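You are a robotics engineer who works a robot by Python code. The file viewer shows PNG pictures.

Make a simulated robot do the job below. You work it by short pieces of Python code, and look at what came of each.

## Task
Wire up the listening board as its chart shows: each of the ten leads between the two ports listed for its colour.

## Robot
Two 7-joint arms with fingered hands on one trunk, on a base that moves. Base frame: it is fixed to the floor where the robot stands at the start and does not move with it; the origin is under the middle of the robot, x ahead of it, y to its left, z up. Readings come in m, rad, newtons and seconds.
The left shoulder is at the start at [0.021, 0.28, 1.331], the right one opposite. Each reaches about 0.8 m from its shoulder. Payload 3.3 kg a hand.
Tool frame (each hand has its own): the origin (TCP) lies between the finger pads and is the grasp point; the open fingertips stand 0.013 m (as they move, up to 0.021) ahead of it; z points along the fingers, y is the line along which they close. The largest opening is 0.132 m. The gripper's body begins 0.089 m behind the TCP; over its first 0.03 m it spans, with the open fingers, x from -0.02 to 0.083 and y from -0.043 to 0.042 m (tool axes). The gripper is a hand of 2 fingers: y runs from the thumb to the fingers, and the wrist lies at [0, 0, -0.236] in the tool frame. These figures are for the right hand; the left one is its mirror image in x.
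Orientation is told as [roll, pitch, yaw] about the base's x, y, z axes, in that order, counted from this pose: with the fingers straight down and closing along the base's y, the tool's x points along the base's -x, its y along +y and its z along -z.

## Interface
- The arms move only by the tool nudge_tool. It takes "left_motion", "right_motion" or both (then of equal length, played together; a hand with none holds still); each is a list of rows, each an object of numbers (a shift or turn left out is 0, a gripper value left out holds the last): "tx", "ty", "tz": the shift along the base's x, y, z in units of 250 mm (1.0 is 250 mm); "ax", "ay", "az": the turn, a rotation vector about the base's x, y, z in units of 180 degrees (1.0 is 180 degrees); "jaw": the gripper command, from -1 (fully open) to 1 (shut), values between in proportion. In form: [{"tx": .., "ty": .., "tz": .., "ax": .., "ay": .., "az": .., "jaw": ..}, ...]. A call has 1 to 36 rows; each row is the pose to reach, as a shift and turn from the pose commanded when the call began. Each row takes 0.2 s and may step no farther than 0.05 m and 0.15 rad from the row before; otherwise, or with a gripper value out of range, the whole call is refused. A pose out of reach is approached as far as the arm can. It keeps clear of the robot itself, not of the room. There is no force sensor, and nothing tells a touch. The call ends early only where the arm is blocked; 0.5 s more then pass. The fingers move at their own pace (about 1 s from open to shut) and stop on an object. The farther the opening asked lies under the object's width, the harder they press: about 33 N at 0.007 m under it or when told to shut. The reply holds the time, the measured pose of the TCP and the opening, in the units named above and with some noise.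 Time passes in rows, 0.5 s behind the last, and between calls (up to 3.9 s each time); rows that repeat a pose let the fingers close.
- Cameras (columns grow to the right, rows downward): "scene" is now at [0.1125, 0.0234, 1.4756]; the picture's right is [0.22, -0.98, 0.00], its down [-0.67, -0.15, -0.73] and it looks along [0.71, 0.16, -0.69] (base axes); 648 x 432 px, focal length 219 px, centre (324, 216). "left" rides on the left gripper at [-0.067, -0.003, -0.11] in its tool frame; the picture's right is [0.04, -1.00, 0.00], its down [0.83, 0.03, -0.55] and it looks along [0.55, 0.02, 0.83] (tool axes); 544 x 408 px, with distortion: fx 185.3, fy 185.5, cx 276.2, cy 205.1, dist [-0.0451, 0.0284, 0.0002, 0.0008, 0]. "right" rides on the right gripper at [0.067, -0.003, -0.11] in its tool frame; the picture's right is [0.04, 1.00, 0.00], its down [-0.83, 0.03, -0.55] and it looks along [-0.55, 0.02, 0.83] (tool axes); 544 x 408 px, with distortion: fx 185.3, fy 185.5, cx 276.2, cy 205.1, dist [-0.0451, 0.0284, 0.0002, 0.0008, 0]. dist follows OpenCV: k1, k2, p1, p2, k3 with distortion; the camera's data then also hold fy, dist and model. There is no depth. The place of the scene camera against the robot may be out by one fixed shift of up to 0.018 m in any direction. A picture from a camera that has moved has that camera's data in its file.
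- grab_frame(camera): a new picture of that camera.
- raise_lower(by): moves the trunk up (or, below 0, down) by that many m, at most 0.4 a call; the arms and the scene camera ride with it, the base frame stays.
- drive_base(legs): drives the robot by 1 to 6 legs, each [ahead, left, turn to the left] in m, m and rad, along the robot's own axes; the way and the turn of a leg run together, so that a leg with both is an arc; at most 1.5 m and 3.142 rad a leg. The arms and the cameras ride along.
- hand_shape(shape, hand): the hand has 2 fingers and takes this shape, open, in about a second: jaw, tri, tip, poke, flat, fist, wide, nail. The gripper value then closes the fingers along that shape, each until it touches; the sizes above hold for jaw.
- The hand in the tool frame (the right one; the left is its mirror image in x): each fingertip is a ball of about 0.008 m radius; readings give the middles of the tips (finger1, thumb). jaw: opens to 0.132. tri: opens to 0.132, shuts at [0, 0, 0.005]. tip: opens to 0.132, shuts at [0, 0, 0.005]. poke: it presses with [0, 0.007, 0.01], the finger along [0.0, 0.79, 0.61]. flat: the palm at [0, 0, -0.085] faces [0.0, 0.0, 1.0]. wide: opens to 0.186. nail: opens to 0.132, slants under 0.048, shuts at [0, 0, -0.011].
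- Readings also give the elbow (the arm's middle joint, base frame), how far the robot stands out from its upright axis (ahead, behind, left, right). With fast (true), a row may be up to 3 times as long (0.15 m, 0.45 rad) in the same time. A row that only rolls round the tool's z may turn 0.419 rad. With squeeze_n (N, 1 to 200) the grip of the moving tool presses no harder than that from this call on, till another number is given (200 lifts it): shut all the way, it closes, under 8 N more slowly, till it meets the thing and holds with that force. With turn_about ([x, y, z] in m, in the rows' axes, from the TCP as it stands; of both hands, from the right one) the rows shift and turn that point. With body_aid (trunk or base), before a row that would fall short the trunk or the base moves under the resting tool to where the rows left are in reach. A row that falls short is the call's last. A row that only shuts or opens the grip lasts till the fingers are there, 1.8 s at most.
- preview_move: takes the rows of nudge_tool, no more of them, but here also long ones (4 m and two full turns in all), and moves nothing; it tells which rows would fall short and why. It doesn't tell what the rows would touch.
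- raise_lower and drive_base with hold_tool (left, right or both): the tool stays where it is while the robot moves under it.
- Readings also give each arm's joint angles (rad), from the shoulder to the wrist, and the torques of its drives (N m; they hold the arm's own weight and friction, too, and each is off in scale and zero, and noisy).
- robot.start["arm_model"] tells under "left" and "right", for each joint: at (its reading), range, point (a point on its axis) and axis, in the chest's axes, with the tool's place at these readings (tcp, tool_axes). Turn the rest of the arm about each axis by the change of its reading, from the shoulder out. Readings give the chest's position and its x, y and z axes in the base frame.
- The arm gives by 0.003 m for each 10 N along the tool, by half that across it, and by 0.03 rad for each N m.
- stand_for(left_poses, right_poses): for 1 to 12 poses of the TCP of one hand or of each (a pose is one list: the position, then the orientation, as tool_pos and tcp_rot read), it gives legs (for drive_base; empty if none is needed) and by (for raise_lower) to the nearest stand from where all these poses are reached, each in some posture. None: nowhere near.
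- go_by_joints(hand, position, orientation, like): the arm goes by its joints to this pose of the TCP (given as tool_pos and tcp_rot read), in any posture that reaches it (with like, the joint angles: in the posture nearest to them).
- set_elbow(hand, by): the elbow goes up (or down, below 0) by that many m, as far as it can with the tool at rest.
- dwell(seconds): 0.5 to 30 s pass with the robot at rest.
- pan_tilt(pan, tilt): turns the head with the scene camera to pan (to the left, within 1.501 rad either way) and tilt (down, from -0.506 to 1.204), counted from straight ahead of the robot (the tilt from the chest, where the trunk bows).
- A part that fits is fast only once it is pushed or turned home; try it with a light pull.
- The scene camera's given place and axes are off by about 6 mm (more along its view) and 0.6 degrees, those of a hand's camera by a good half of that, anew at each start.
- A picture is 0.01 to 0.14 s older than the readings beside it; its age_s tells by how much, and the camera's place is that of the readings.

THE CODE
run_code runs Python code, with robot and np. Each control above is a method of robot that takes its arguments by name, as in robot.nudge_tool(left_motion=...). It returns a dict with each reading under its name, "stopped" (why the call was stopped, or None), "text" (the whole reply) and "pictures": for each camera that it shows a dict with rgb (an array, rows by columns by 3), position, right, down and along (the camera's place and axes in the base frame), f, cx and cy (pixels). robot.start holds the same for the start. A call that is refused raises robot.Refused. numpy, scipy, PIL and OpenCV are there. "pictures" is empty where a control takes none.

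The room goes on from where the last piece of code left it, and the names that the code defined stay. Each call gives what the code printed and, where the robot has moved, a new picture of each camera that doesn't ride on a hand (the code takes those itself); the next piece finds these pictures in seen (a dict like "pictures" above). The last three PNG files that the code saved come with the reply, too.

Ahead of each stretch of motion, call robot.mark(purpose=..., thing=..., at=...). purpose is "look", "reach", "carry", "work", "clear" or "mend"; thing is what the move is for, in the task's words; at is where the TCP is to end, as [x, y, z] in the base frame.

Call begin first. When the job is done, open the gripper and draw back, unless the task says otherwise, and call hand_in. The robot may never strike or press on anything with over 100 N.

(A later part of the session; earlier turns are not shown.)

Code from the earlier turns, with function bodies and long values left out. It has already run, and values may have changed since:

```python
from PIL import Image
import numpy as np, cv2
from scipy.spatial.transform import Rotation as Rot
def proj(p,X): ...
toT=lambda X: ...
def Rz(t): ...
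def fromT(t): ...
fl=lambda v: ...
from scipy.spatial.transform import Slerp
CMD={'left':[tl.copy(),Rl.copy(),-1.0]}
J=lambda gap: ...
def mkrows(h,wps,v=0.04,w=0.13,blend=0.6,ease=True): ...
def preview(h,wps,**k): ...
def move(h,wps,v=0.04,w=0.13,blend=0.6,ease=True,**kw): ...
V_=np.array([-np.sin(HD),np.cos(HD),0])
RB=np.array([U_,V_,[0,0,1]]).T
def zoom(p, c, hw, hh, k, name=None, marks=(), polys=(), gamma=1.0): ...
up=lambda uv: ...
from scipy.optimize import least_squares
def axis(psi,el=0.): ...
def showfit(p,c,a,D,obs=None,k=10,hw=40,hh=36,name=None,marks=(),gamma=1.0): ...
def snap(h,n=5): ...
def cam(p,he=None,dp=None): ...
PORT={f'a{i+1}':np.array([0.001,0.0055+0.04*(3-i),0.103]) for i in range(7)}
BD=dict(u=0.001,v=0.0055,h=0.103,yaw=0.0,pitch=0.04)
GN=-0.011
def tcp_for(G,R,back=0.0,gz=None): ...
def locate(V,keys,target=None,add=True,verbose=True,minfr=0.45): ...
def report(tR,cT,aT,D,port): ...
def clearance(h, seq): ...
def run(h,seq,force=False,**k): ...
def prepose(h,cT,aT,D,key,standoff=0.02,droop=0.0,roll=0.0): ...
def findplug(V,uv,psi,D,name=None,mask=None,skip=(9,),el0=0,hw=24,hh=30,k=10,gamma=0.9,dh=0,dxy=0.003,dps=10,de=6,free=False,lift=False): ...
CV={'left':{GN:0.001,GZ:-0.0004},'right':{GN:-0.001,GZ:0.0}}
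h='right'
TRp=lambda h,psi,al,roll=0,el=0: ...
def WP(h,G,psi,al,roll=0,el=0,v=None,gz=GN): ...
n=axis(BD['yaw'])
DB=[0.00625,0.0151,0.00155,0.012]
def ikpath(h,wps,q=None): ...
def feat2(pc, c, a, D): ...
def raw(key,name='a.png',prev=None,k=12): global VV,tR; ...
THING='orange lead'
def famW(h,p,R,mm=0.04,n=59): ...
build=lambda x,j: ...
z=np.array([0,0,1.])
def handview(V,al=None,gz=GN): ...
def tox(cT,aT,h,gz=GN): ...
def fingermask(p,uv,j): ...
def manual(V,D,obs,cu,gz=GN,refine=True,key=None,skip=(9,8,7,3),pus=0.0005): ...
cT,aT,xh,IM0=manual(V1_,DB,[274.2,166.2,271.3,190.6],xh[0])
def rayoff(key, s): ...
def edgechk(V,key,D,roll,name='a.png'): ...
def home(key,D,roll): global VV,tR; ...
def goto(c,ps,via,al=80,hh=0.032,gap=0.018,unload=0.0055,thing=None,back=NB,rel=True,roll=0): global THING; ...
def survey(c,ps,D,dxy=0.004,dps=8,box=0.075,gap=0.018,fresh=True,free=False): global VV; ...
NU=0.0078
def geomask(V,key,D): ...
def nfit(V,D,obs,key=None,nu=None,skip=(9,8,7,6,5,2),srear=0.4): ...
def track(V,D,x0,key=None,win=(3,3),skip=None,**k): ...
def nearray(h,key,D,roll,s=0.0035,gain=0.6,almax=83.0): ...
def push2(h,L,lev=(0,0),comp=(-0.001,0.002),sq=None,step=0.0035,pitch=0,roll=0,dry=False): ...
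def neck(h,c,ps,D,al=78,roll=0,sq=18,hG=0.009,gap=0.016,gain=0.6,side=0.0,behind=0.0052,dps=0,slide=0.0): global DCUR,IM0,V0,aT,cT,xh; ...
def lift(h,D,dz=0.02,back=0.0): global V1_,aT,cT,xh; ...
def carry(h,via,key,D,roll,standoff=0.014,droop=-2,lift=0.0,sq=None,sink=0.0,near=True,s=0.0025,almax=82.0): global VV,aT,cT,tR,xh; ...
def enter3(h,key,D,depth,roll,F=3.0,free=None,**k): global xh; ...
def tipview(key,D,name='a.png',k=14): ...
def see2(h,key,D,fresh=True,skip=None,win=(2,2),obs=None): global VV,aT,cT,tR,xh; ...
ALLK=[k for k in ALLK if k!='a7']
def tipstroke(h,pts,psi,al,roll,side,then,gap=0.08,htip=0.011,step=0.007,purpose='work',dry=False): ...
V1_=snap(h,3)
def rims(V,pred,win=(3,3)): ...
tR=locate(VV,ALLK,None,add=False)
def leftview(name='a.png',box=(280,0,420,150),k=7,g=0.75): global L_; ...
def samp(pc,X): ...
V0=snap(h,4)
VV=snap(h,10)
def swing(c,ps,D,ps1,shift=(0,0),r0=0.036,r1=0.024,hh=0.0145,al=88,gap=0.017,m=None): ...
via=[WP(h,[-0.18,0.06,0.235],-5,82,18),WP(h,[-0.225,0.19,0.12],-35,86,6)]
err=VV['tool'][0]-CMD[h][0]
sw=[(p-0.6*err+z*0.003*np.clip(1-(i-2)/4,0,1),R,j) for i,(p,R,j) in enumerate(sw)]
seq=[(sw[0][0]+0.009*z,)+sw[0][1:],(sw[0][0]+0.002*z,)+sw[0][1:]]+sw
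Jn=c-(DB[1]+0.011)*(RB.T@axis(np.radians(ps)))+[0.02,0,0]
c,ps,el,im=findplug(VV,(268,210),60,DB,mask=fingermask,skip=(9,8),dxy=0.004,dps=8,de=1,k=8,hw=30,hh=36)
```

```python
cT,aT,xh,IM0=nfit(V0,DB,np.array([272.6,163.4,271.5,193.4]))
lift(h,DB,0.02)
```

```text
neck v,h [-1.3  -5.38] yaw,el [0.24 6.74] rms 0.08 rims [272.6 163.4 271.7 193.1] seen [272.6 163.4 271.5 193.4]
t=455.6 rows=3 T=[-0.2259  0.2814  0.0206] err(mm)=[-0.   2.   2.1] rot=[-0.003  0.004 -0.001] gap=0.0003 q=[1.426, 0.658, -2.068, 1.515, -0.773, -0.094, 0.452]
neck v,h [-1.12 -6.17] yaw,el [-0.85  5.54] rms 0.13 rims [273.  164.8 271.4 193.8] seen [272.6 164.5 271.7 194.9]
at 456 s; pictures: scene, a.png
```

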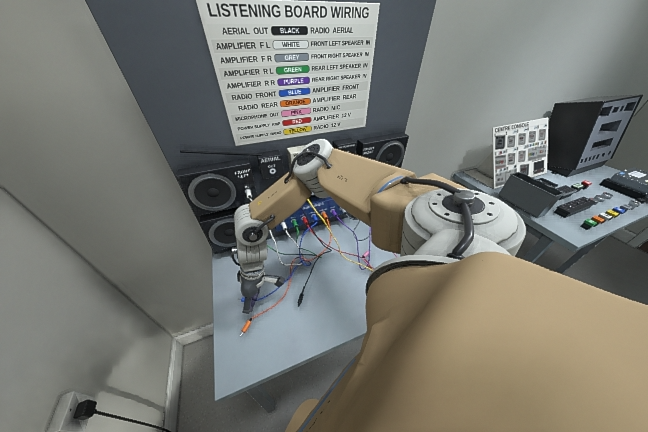

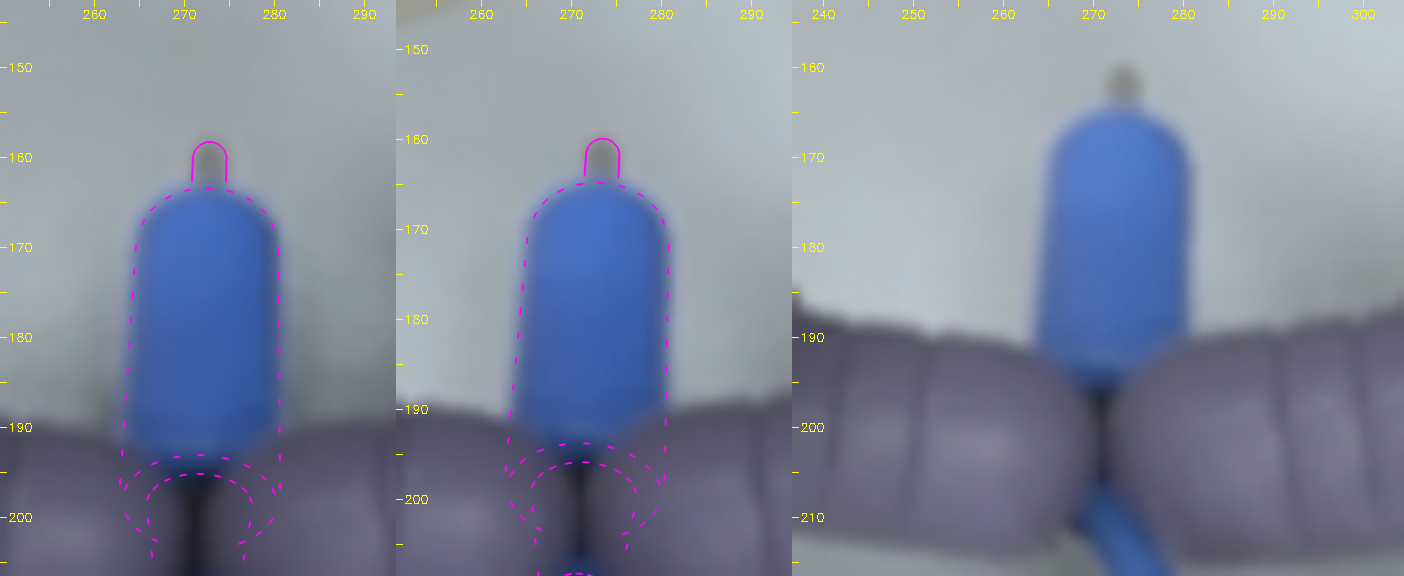

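```python
V2_=snap(h,6);c2_,a2_,x2_,i2=track(V2_,DB,xh,win=(3,3))
Image.fromarray(np.hstack([zoom(v,(271,192),18,32,10,gamma=0.7) for v in(V0,V1_,V2_)])).save('a.png')
ROLL=20
via=[WP(h,[-0.225,0.2,0.10],35,80,8),WP(h,[-0.17,0.04,0.22],5,80,18)]
pw,Rw=prepose(h,cT,aT,DB,'r3',0.014,droop=-2,roll=np.radians(ROLL))
ikpath(h,via+[(pw,Rw),(pw+0.03*n,Rw)]);print(preview(h,via+[(pw,Rw,None),(pw+0.03*n,Rw,None)])['text'][:300])
```

```text
neck v,h [-1.15 -6.19] yaw,el [-0.79  5.65] rms 0.15 rims [273.  164.8 271.4 193.8] seen [273.  164.5 271.4 195.2]
[-0.224  0.202  0.089] [ 1.58  1.02 -2.02  1.93 -0.92 -0.23  0.94] margin 0.55 elbow [-0.24 -0.04  0.47]
[-0.168  0.044  0.21 ] [ 1.55  1.71 -1.5   2.03 -1.24  0.06  0.98] margin 0.23 elbow [-0.34 -0.21  0.49]
[-0.063  0.006  0.223] [ 1.88  1.45 -1.81  1.26 -1.35  0.27  0.54] margin 0.12 elbow [-0.29 -0.15  0.5 ]
[-0.033  0.007  0.223] [ 2.04  1.3  -2.15  1.04 -1.24  0.44  0.49] margin 0.23 elbow [-0.27 -0.12  0.52]
every row is in reach
right fingertips at the last pose, as now bent (base frame): [[0.898, 0.152, 0.974], [0.894, 0.136, 0.969]]
at 456 s; pictures: scene, a.png
```

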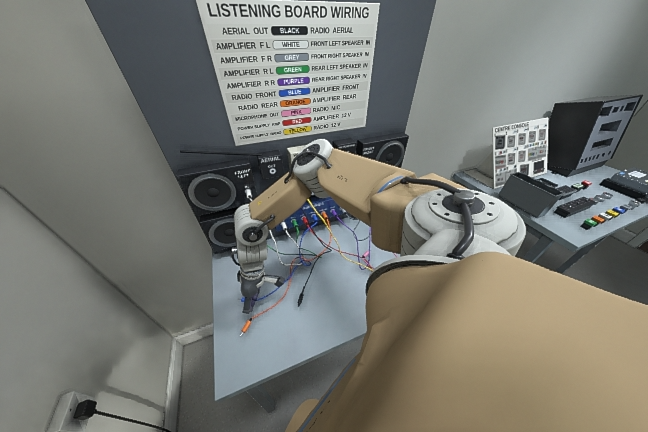

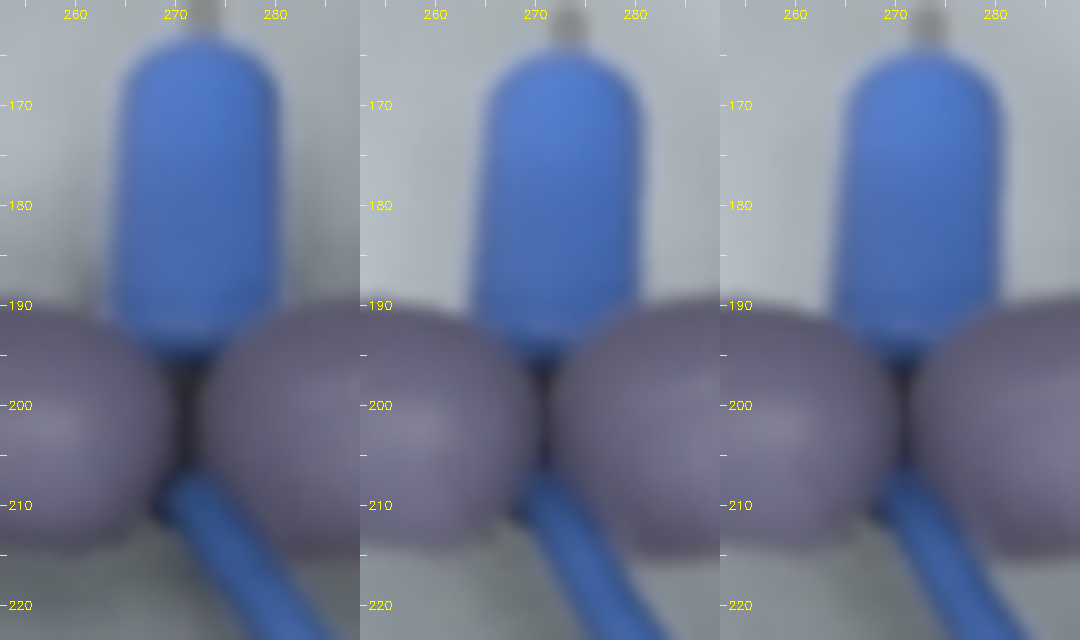

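```python
w=WP(h,[-0.212,0.268,0.0088],70,80,0);pg,R=w[0],w[1]
robot.mark(purpose='mend',thing=THING,at=fl(pg))
seq=mkrows(h,[(pg+0.008*z,R,1.0,0.01)],ease=False)+[(pg+0.003*z,R,1.0),(pg+0.002*z,R,J(0.011)),(pg-0.0008*(RB@np.array([np.cos(1.22),np.sin(1.22),0])),R,J(0.011))]
seq+=[(seq[-1][0],R,1.0)]*2
r=run(h,seq,squeeze_n=18);V0=snap(h,4)
cT,aT,xh,IM0=track(V0,DB,np.array([DB[1]+NU,-0.001,-0.004,0,0]),win=(3,3))
Image.fromarray(np.hstack([IM0[:576],zoom(V0,(271,195),30,32,9,gamma=0.8)])).save('a.png')
```

```text
t=458.0 rows=8 T=[-0.2122  0.2685 -0.0027] err(mm)=[-0.6 -0.6 -0.7] rot=[-0.005  0.005 -0.002] gap=0.0019 q=[1.396, 0.628, -2.121, 1.464, -0.733, -0.143, 0.314]
neck v,h [-1.58 -3.05] yaw,el [ 0.17 -6.06] rms 0.06 rims [272.8 167.  272.1 189.3] seen [272.3 167.3 271.3 189.1]
at 458 s; pictures: scene, a.png
```

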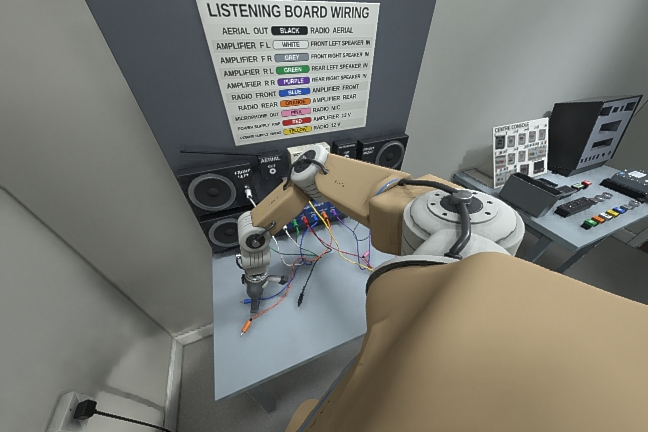

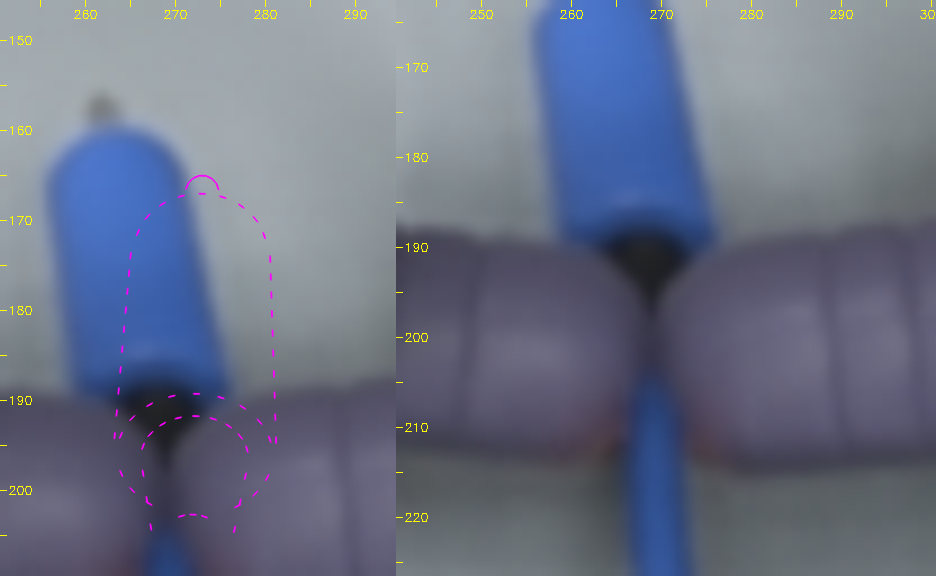

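```python
c,ps,el,im=findplug(V0,(265,176),80,DB,mask=fingermask,skip=(9,8),dxy=0.004,dps=8,de=2,k=8,hw=30,hh=36)
Image.fromarray(im).save('a.png')
t,Rm=V0['tool'];g=toT(t+Rm[:,2]*GN);a=RB.T@axis(np.radians(ps));l=np.array([-a[1],a[0],0])
print('pinch behind shoulder',((c-g)@a-DB[1])*1e3,'side',((c-g)@l-CV[h][GN])*1e3,g,NU)
```

```text
plug [-0.2076  0.2913  0.007 ] psi,el [78.9  1. ] [] rms 0.1 score 42.7
pinch behind shoulder 10.437504726099089 side 0.9594900726793356 [-0.2126  0.2663  0.0082] 0.0078
at 458 s; pictures: a.png
```

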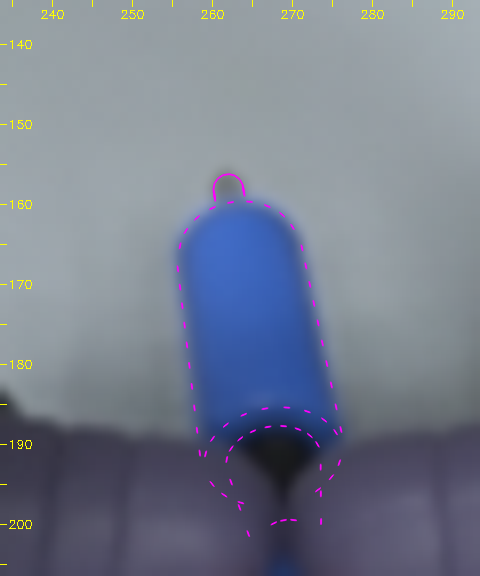

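```python
p0,R0g,_=CMD[h];R=TRp(h,ps,80);G=c-(DB[1]+0.0056)*a-CV[h][GN]*l;G[2]=0.0092
err=V0['tool'][0]-p0;err[2]=0;pg=tcp_for(G,R,gz=GN)-0.6*err;j=J(0.013)
seq=[(p0+0.0008*z,R0g,j),((p0+pg)/2+0.001*z,Slerp([0,1],Rot.from_matrix([R0g,R]))(0.5).as_matrix(),j),(pg,R,j),(pg,R,1.0),(pg,R,1.0)]
robot.mark(purpose='mend',thing=THING,at=fl(pg))
r=run(h,seq,squeeze_n=18);V0=snap(h,4)
cT,aT,xh,IM0=track(V0,DB,np.array([DB[1]+NU,-0.001,-0.004,0,0]),win=(3,3))
Image.fromarray(np.hstack([IM0[:576],zoom(V0,(271,195),30,32,9,gamma=0.8)])).save('a.png')
```

```text
t=460.9 rows=5 T=[-0.2118  0.2731 -0.0021] err(mm)=[ 0.2 -0.6 -0.5] rot=[-0.002  0.004  0.   ] gap=0.0035 q=[1.408, 0.614, -2.147, 1.433, -0.707, -0.087, 0.154]
neck v,h [-0.62 -3.74] yaw,el [-1.7  11.64] rms 0.12 rims [273.1 159.6 270.8 191.8] seen [272.3 159.2 271.3 192.4]
at 461 s; pictures: scene, a.png
```

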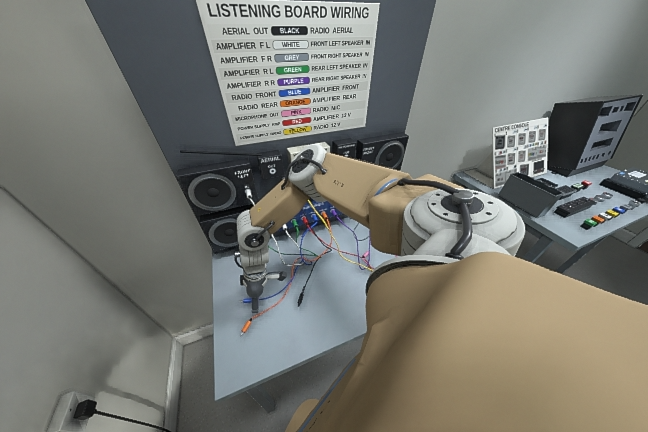

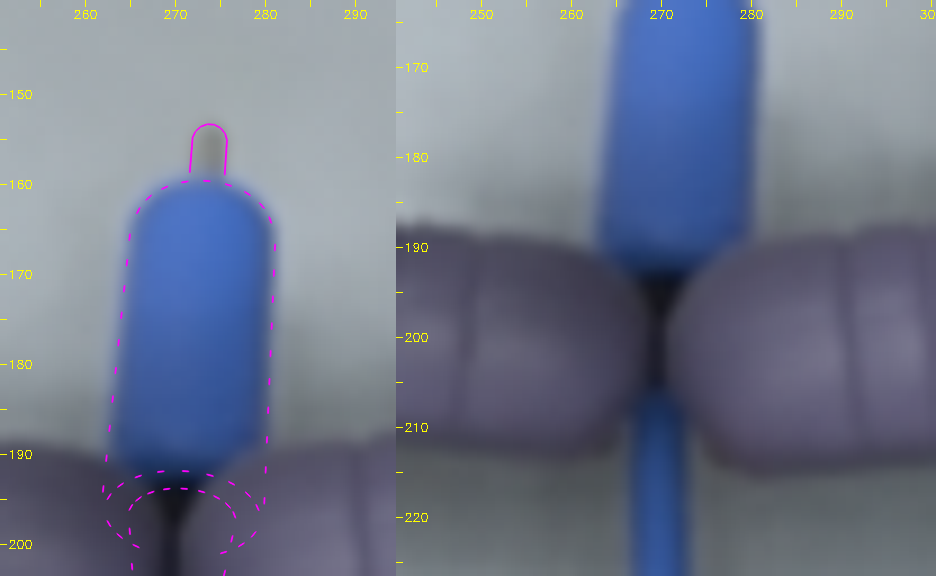

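```python
via=[WP(h,[-0.215,0.2,0.10],42,80,8),WP(h,[-0.17,0.04,0.225],5,78,18)]
xh[4]=np.radians(6);aT0=aT.copy()
carry(h,via,'r3',DB,ROLL,lift=0.016,near=False,droop=-8)
```

```text
t=465.6 rows=21 T=[-0.0621  0.0043  0.2247] err(mm)=[ 0.6 -0.4 -0.9] rot=[-0.     0.    -0.002] gap=0.0003 q=[1.829, 1.454, -1.751, 1.26, -1.363, 0.257, 0.525]
  r3 fr=0.68 d=[0.1  0.42];  r4 fr=1.00 d=[0.33 0.26];  aer fr=1.00 d=[0.39 0.6 ];
neck v,h [-0.49 -3.04] yaw,el [-0.43 18.8 ] rms 0.21 rims [272.2 156.1 270.6 192. ] seen [273.1 155.5 270.8 191.3]
tip-port mm (u,v,h) [-13.66  -5.45  14.7 ] yaw,el [-4.25 14.61] tilt 69.0
actual-cmd [ 1.57 -0.45 -1.25]
at 466 s; pictures: scene, c.png, b.png
```

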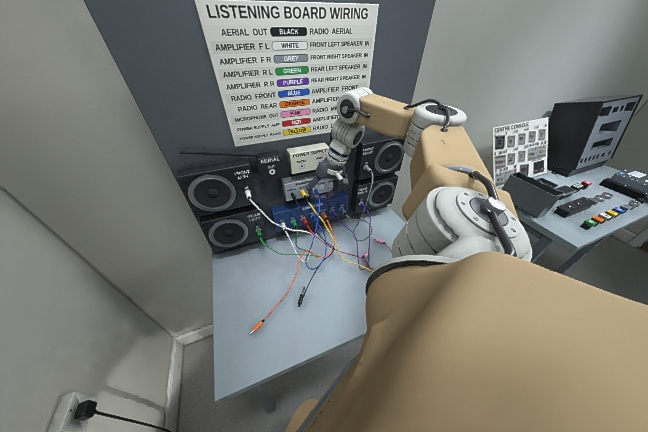

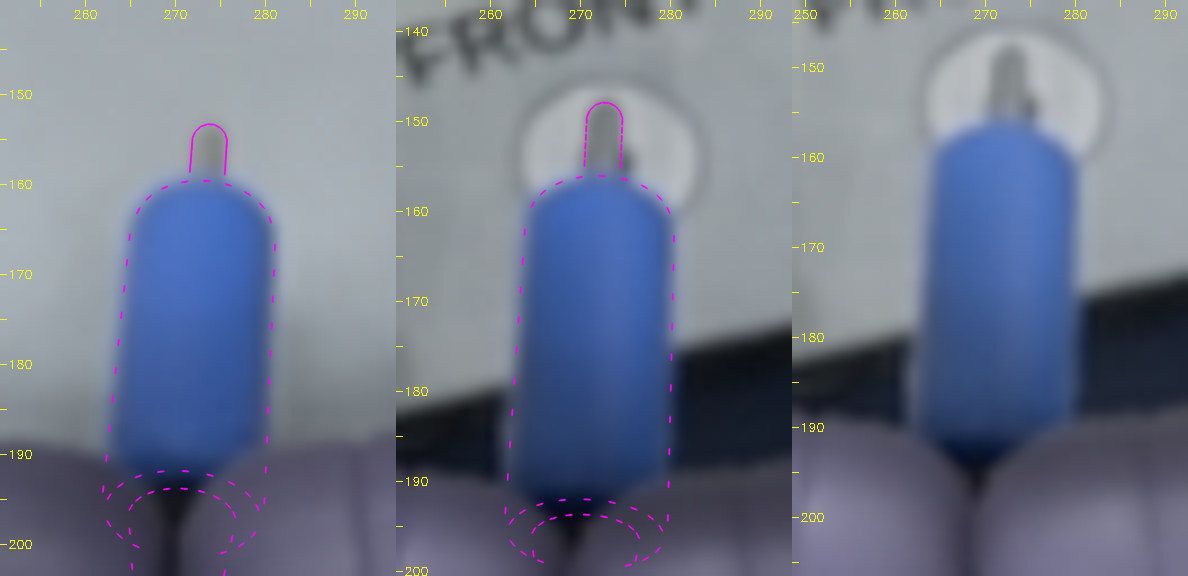

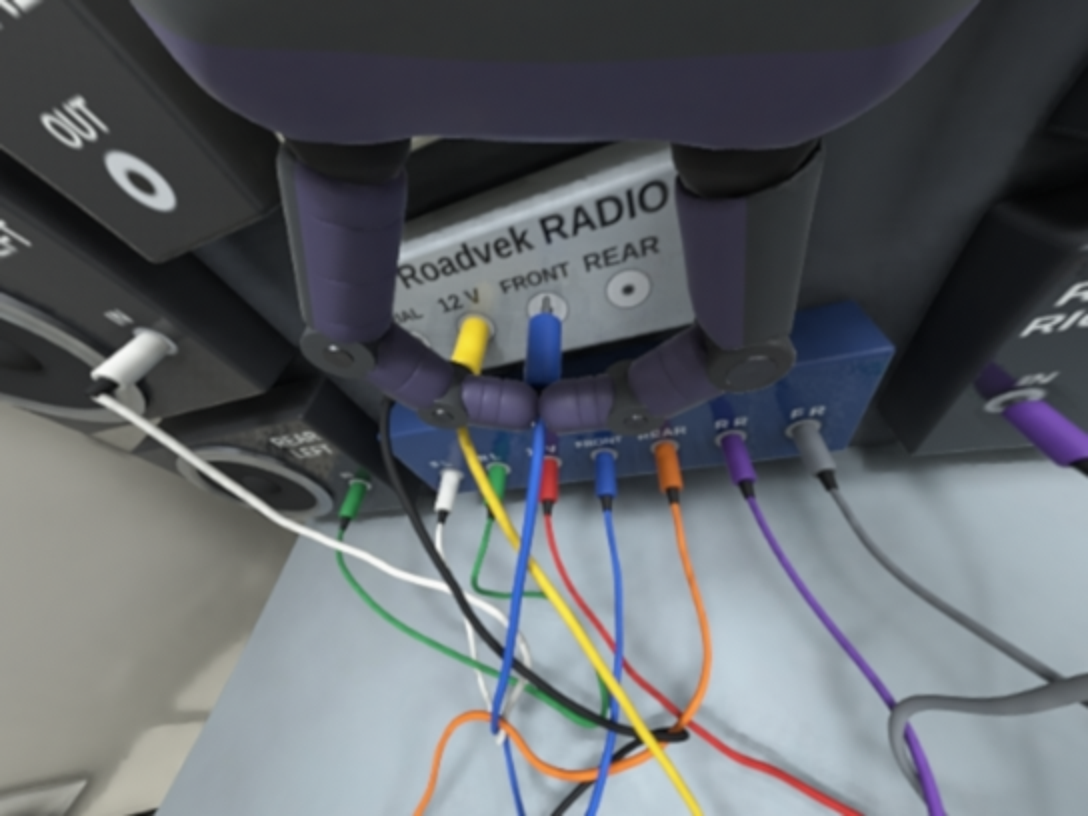

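```python
def chk(key,al,roll,du):
    w=WP(h,[PORT[key][0]+du,PORT[key][1],PORT[key][2]],np.degrees(BD['yaw'])*0+np.degrees(np.arctan2((RB.T@n)[1],(RB.T@n)[0])),al,roll);return w
ws=[chk('r3',85,ROLL,-0.05),chk('r3',85,ROLL,-0.04),chk('r3',75,ROLL,-0.03)];ikpath(h,ws);pv=preview(h,ws)['text'];print(pv[:200]);assert 'every row' in pv
nearray(h,'r3',DB,ROLL,s=0.0025,almax=85)
```

```text
[-0.049  0.008  0.217] [ 2.03  1.35 -2.12  1.14 -1.25  0.4   0.54] margin 0.22 elbow [-0.28 -0.14  0.52]
[-0.039  0.008  0.217] [ 2.02  1.3  -2.17  1.06 -1.22  0.46  0.52] margin 0.25 elbow [-0.27 -0.12  0.52]
[-0.027  0.008  0.217] [ 2.08  1.47 -2.12  1.33 -1.11  0.2   0.65] margin 0.36 elbow [-0.3  -0.16  0.5 ]
every row is in reach
right fingertips at the last pose, as now bent (base frame): [[0.902, 0.153, 0.969], [0.898, 0.138, 0.963]]
t=469.4 rows=3 T=[-0.0505  0.0083  0.2143] err(mm)=[ 0.9 -0.9 -0.5] rot=[0.001 0.    0.   ] gap=0.0003 q=[1.789, 1.372, -1.777, 1.121, -1.344, 0.311, 0.485]
wrist u -0.071
  r3 fr=0.78 d=[-0.24 -0.06];  r4 fr=1.00 d=[-0.03 -0.2 ];  aer fr=0.90 d=[0.18 0.13];
neck v,h [-0.25 -3.21] yaw,el [-0.6  21.05] rms 0.18 rims [272.  155.5 270.2 192.5] seen [272.2 155.2 270.6 192.1]
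tip-port mm (u,v,h) [-2.78 -2.07  4.56] yaw,el [-5.65 14.95] tilt 69.6
actual-cmd [ 1.1  -0.87 -0.55] tip ball px [272.5 148.8] hole px [272.1 150.4]
at 470 s; pictures: scene, a.png
```

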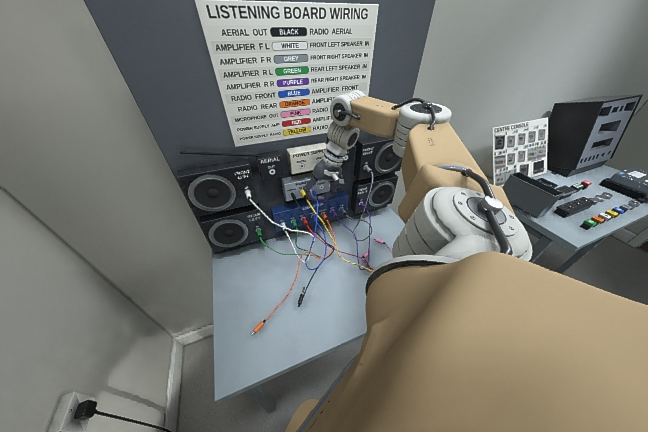

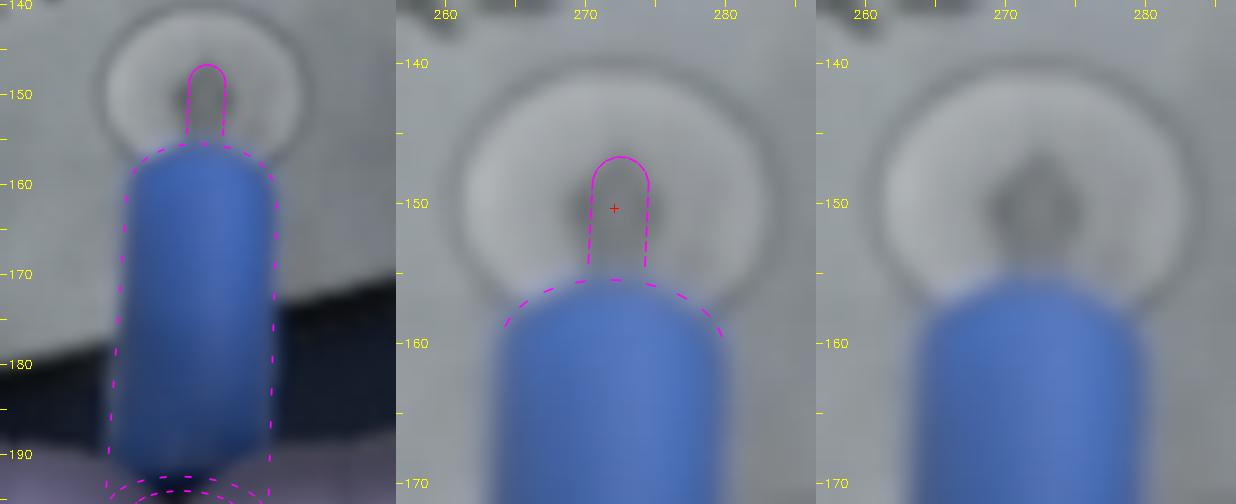

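```python
see2(h,'r3',DB,win=(3,3))
assert np.degrees(xh[4])<28
r=enter3(h,'r3',DB,0.0068,ROLL);see2(h,'r3',DB,win=(4,3))
```

```text
r3 fr=0.78 d=[-0.3   0.13];  r4 fr=1.00 d=[-0.15 -0.01];  aer fr=0.82 d=[0.1  0.36];
neck v,h [-0.23 -3.24] yaw,el [-0.56 21.68] rms 0.18 rims [271.9 155.3 270.2 192.6] seen [272.  154.9 270.2 192.2]
tip-port mm (u,v,h) [-2.9  -2.08  4.66] yaw,el [-5.84 15.59] tilt 69.6
actual-cmd [ 1.13 -0.78 -0.88] tip ball px [272.5 148.5] hole px [272.1 150. ]
t=475.5 rows=10 T=[-0.0495  0.004   0.2209] err(mm)=[-6.  -2.5 -2.5] rot=[-0.002  0.008 -0.   ] gap=0.0003 q=[1.806, 1.342, -1.78, 1.044, -1.386, 0.325, 0.433]
[16.9, -5.51, 8.21, -1.64, 3.85, -1.55, -0.12]
  r3 fr=0.75 d=[ 0.75 -0.15];  r4 fr=1.00 d=[ 0.88 -0.23];  aer fr=0.95 d=[1.45 0.02];
neck v,h [-0.01 -1.96] yaw,el [2.42 1.18] rms 0.16 rims [269.5 162.2 269.9 188.6] seen [271.7 162.3 270.2 188.6]
tip-port mm (u,v,h) [ 0.22 -0.16 -0.58] yaw,el [ 3.99 -3.12] tilt 69.9
actual-cmd [-5.22 -3.02 -2.34] tip ball px [269.4 160.5] hole px [269.  159.1]
at 476 s; pictures: scene, a.png
```

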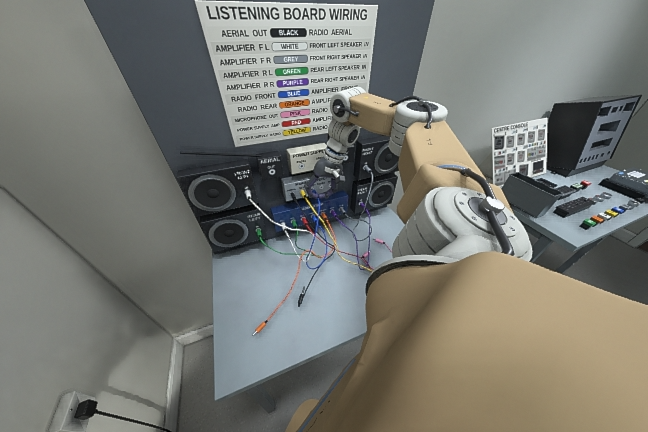

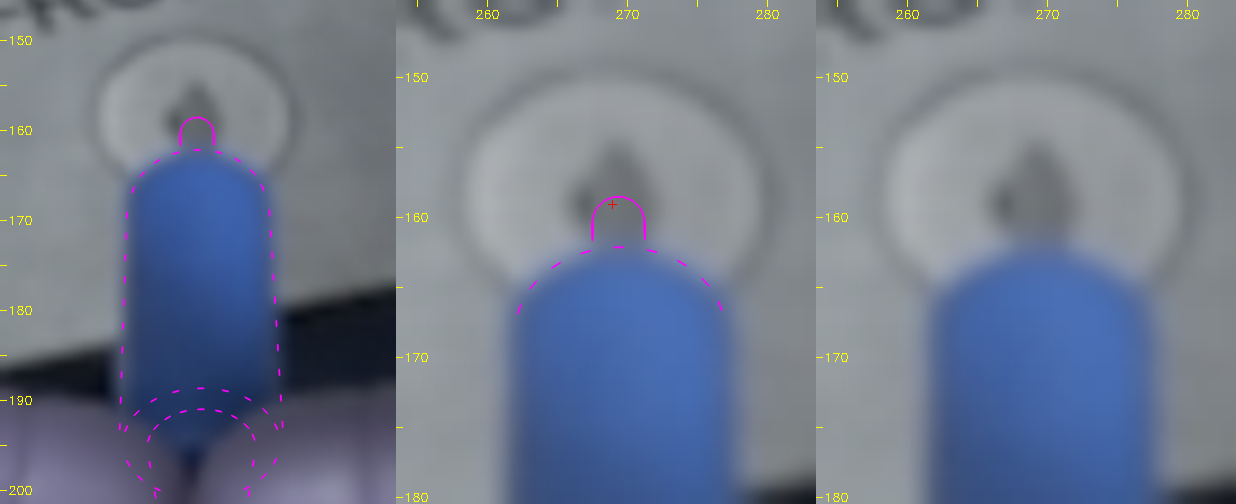

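```python
Vc=VV;tRc=tR
p0,R0g,_=CMD[h];Rr=Rot.from_rotvec(n*np.radians(ROLL)).as_matrix();dn=Rr@z
robot.mark(purpose='mend',thing=THING,at=fl(p0-0.0075*n))
r=run(h,[(p0-0.004*n-0.001*dn,R0g,1.0),(p0-0.0075*n-0.002*dn,R0g,1.0)]);print(r[h+'_joint torques'])
raw('r3',prev=Vc,k=14)
```

```text
t=477.0 rows=2 T=[-0.051   0.0059  0.2197] err(mm)=[ 0.1 -1.2 -1.8] rot=[ 0. -0.  0.] gap=0.0003 q=[1.805, 1.379, -1.761, 1.121, -1.374, 0.3, 0.475]
[10.83, -3.38, 4.98, 0.28, 0.29, 0.41, -0.16]
  r3 fr=0.62 d=[ 0.29 -1.04];  r4 fr=1.00 d=[ 0.38 -1.08];  aer fr=0.95 d=[ 1.43 -0.4 ];
actual-cmd [ 0.55 -1.29 -1.  ] port px [271.6 156.9]
at 477 s; pictures: scene, a.png
```

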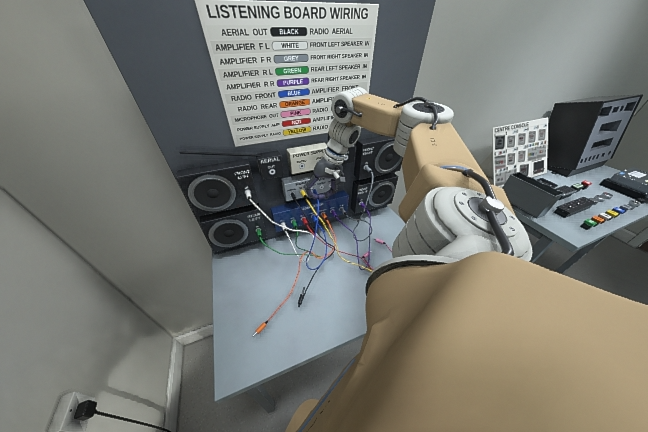

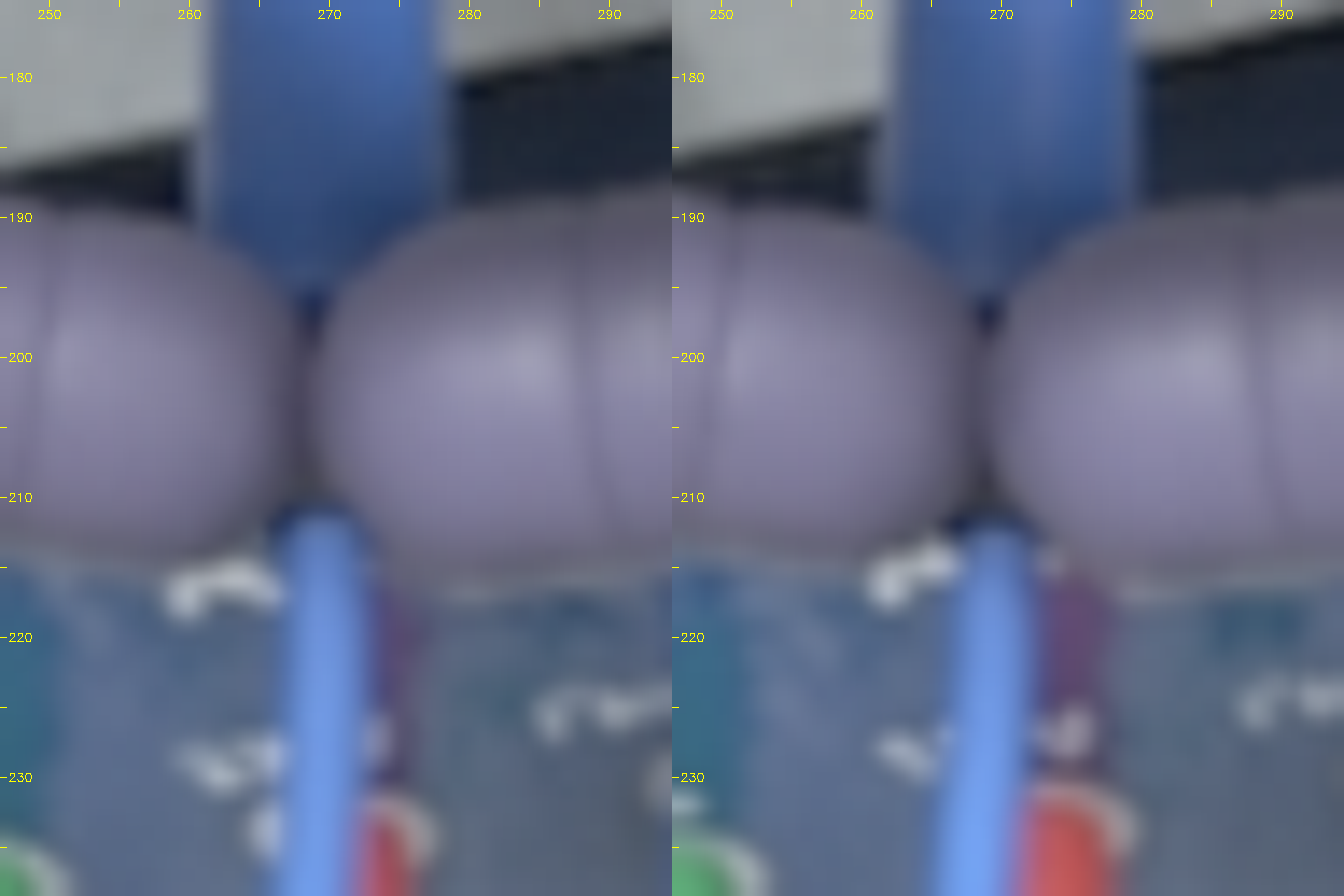

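```python
VV=snap(h,4);tR=locate(VV,ALLK,'r3',add=False)
Image.fromarray(np.hstack([zoom(v,(271,181),18,38,12,gamma=0.7,marks=[proj(cam(v),fromT(PORT['r3']))]) for v in(Vc,VV)])).save('a.png')
pcH,t_,Rn=handview(VV)
for nu,hh,e in[(0.0078,-0.004,10),(0.0078,-0.007,15),(0.0078,-0.008,18),(0.006,-0.007,16),(0.005,-0.006,14)]:
    a=axis(0,np.radians(e));cc=fromT([nu,-0.0003,hh])+DB[1]*a
    print(nu,hh,e,feat2(pcH,cc,a,DB).round(1),'tip ball',up(proj(pcH,cc+a*(DB[1]+DB[3]-DB[2]))).round(1),'joint',up(proj(pcH,cc-a*(DB[1]+0.011))).round(1))
```

```text
r3 fr=0.62 d=[ 0.28 -1.09];  r4 fr=1.00 d=[ 0.35 -1.14];  aer fr=0.95 d=[ 1.51 -0.42];
0.0078 -0.004 10 [271.5 160.5 270.3 191.9] tip ball [271.9 156.6] joint [269.7 211.1]
0.0078 -0.007 15 [271.5 161.9 270.2 195.7] tip ball [271.9 156.6] joint [269.6 214.7]
0.0078 -0.008 18 [271.5 162.  270.2 197.2] tip ball [271.9 155.9] joint [269.6 215.9]
0.006 -0.007 16 [271.4 163.  270.1 197.8] tip ball [271.8 157.2] joint [269.5 216.9]
0.005 -0.006 14 [271.4 163.3 270.1 197.5] tip ball [271.8 158.1] joint [269.5 216.8]
at 477 s; pictures: a.png
```

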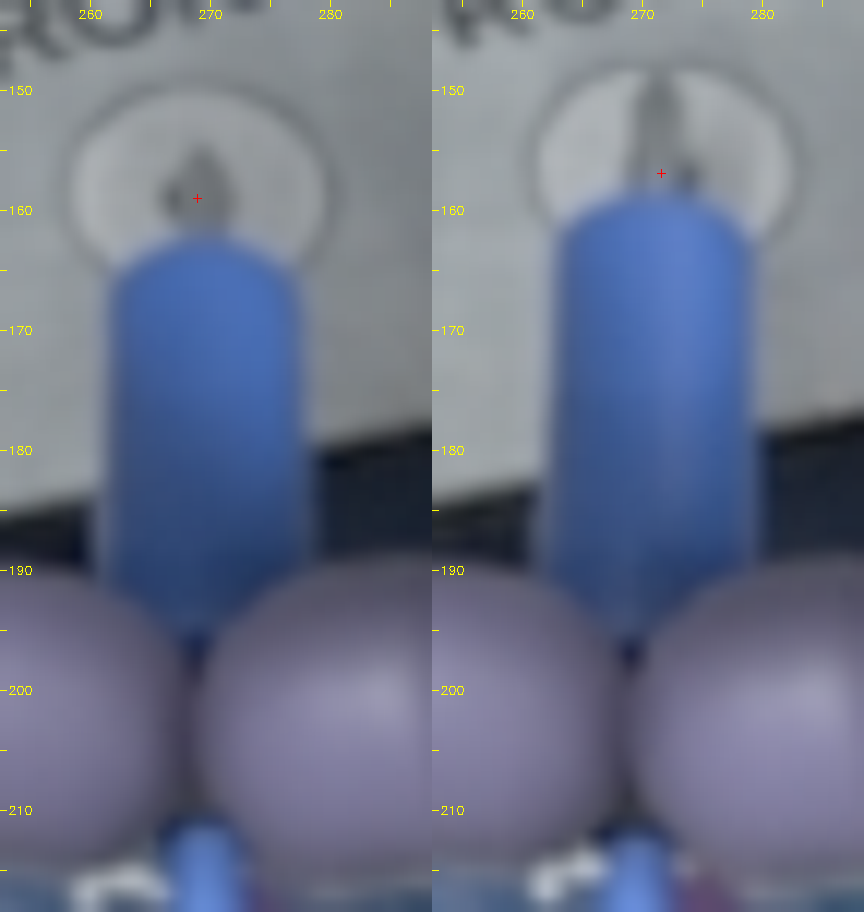

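```python
def manfit(V,D,tip,front,rear,nu=0.0078,srear=1.0):
    pcH,t,Rn=handview(V)
    def bl(x):
        a=axis(x[2],x[3]);return fromT([nu,x[0],x[1]])+D[1]*a,a
    def f(x):
        cc,a=bl(x);ft=feat2(pcH,cc,a,D);tp=up(proj(pcH,cc+a*(D[1]+D[3]-D[2])))
        return np.r_[(tp-tip)/0.2,(ft[1]-front)/0.4,(ft[2]-rear[0])/0.7,(ft[3]-rear[1])/srear]
    s=least_squares(f,[0,-0.006,0,0.3],x_scale=[1e-3,1e-3,.02,.02],jac='3-point');cc,a=bl(s.x)
    print('neck',(s.x[:2]*1e3).round(2),'yaw,el',np.degrees(s.x[2:]).round(1),'res',s.fun.round(1))
    return Rn.T@(cc-t),Rn.T@a,np.r_[toT(cc),s.x[2:]],showfit(pcH,cc,a,D,k=11,hw=18,hh=34,gamma=0.8)
cT,aT,xh,im=manfit(VV,DB,(271.4,150.3),158.6,(269.3,197));report(tR,cT,aT,DB,PORT['r3']);Image.fromarray(im).save('b.png')
def aim(h,key,D,s,dal=0.0,roll=0,gain=0.7):
    # put the tip's ball on the line of sight to the hole, s off the face, after steepening the hand by dal
    t,R=tR;tipT=cT+aT*(D[1]+D[3]-D[2]);p0,R0g,_=CMD[h];ax=Rot.from_rotvec(n*np.radians(roll)).as_matrix()@np.cross(z,n)
    dR=Rot.from_rotvec(ax*np.radians(dal)).as_matrix();Rw=dR@R;P=fromT(PORT[key]);camT=R.T@(cam(VV)['position']-t)
    w=Rw@(camT-tipT);w=w/(-(w@n));pw=P+w*(s+D[2])-Rw@tipT
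    pc_=p0+(pw-t)+(1-gain)*(t-p0);Rc=dR@R0g;print('move',(RB.T@(pc_-p0)*1e3).round(1),'alpha',np.degrees(np.arccos(Rc[:,2]@n)).round(1))
    robot.mark(purpose='mend',thing=THING,at=fl(pc_));return move(h,[(pc_,Rc,None)],v=0.006,w=0.05,ease=False)
r=aim(h,'r3',DB,0.004,dal=2.5,roll=ROLL)
VV=snap(h,4);tR=locate(VV,ALLK,'r3',add=False);print((RB.T@(tR[0]-CMD[h][0])*1e3).round(2),up(proj(cam(VV),fromT(PORT['r3']))))
zoom(VV,(271,172),20,32,14,name='a.png',gamma=0.8,marks=[proj(cam(VV),fromT(PORT['r3']))]);
```

```text
neck [ 0.34 -7.  ] yaw,el [-0.2 26.1] res [ 0.   0.1 -0.2 -0.   0.2]
tip-port mm (u,v,h) [-4.54 -3.77 10.94] yaw,el [-7.24 19.89] tilt 69.5
move [-0.1  0.9 -4.8] alpha 87.5
t=478.1 rows=1 T=[-0.0519  0.0073  0.2172] err(mm)=[-0.7 -0.7  0.5] rot=[-0.002 -0.002  0.   ] gap=0.0003 q=[1.833, 1.316, -1.831, 1.012, -1.401, 0.365, 0.415]
  r3 fr=0.80 d=[ 1.09 -0.15];  r4 fr=1.00 d=[ 1.33 -0.2 ];  aer fr=0.88 d=[1.63 0.12];
[ 0.25 -1.45 -0.07] [271.1385 151.0268]
at 478 s; pictures: scene, b.png, a.png
```

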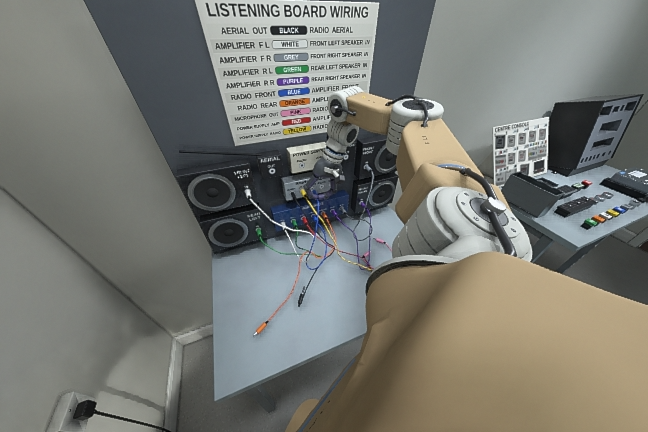

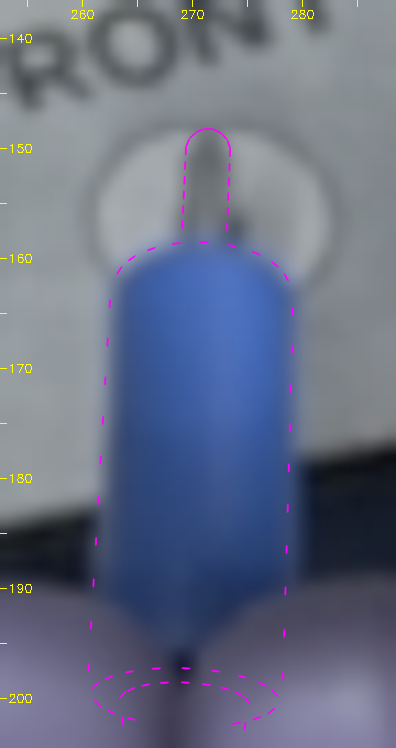

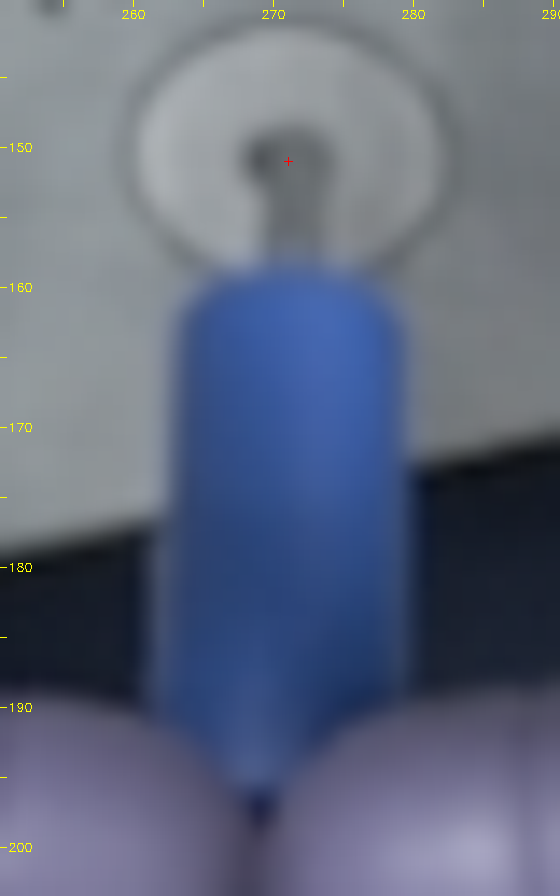

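```python
t,R=tR;ball=t+R@(cT+aT*(DB[1]+DB[3]-DB[2]));P=fromT(PORT['r3']);p0,R0g,_=CMD[h];w=cam(VV)['position']-P;w=w/(-(w@n));print((P-ball)@n,RB.T@w)
dn=Rot.from_rotvec(n*np.radians(ROLL)).as_matrix()@z
seq=[(p0+P+w*s-ball+0.0003*V_,R0g,1.0) for s in(0.004,0.0025,0.001,0.0)]
seq+=[(seq[-1][0]+0.0018*n,R0g,1.0)]
print(clearance(h,seq));assert clearance(h,seq)[0]<-0.052
robot.mark(purpose='work',thing=THING,at=fl(seq[-1][0]));r=run(h,seq,force=True);print(r[h+'_joint torques'])
VV=snap(h,4);tR=locate(VV,ALLK,'r3',add=False);print((RB.T@(tR[0]-CMD[h][0])*1e3).round(2),up(proj(cam(VV),fromT(PORT['r3']))))
zoom(VV,(271,172),20,32,14,name='a.png',gamma=0.8,marks=[proj(cam(VV),fromT(PORT['r3']))]);
```

```text
0.005783598567814074 [-0.9964 -0.3045  0.737 ]
(np.float64(-0.05290661629128656), np.float64(0.291849265651536), np.float64(-0.1304555025385802))
t=479.7 rows=5 T=[-0.0454  0.0116  0.2119] err(mm)=[-1.8  1.1  0.1] rot=[-0.001  0.001  0.003] gap=0.0003 q=[1.815, 1.274, -1.887, 0.955, -1.353, 0.414, 0.407]
[14.21, -4.21, 5.31, -0.62, 1.32, -0.35, -0.08]
  r3 fr=0.78 d=[0.68 0.55];  r4 fr=1.00 d=[0.88 0.52];
[-1.97 -0.77 -0.62] [272.4725 148.9803]
at 480 s; pictures: scene, a.png
```

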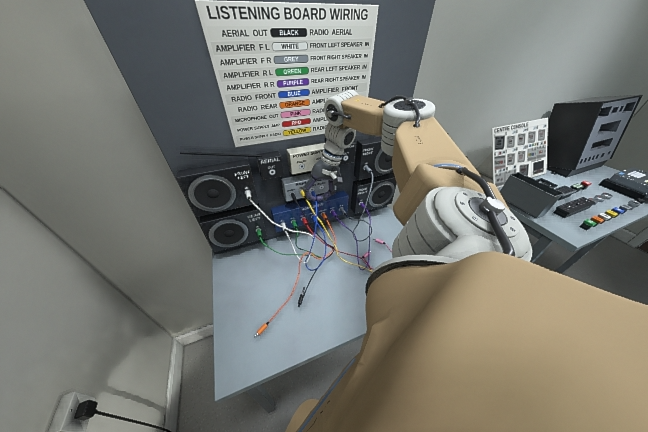

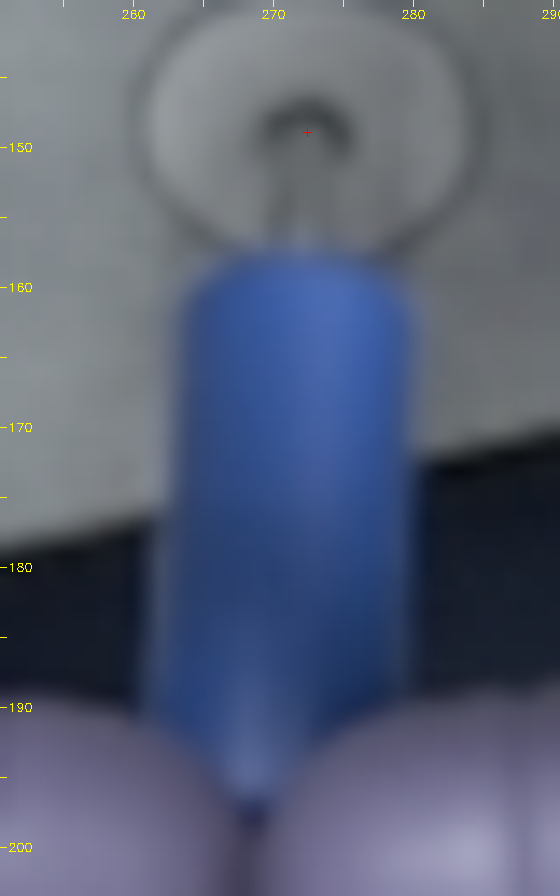

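```python
p0,R0g,_=CMD[h];Lr=0.047;th0=np.radians(20.5);seq=[]
for s in np.linspace(0,1,6)[1:]:
    th=th0*(1-s)+np.radians(2)*s
    seq.append((p0+Lr*(np.sin(th0)-np.sin(th))*dn-Lr*(np.cos(th)-np.cos(th0))*n+0.002*s*n,R0g,1.0))
assert clearance(h,seq)[0]<-0.052
robot.mark(purpose='work',thing=THING,at=fl(seq[-1][0]));r=run(h,seq,force=True);print(r[h+'_joint torques'])
VV=snap(h,4);tR=locate(VV,ALLK,'r3',add=False);print((RB.T@(tR[0]-CMD[h][0])*1e3).round(2),up(proj(cam(VV),fromT(PORT['r3']))))
zoom(VV,(271,185),22,34,13,name='a.png',gamma=0.8,marks=[proj(cam(VV),fromT(PORT['r3']))]);
```

```text
t=481.3 rows=5 T=[-0.0454  0.0063  0.2257] err(mm)=[-0.9  0.9 -0.1] rot=[-0.001  0.001  0.003] gap=0.0003 q=[1.864, 1.265, -1.89, 0.918, -1.41, 0.408, 0.368]
[13.24, -3.96, 4.8, -0.1, 0.54, 0.29, -0.16]
  r3 fr=0.70 d=[-0.33 -0.13];  r4 fr=1.00 d=[-0.19 -0.39];  aer fr=0.95 d=[0.68 0.24];
[ 0.7   0.53 -0.71] [273.3313 164.5337]
at 481 s; pictures: scene, a.png
```

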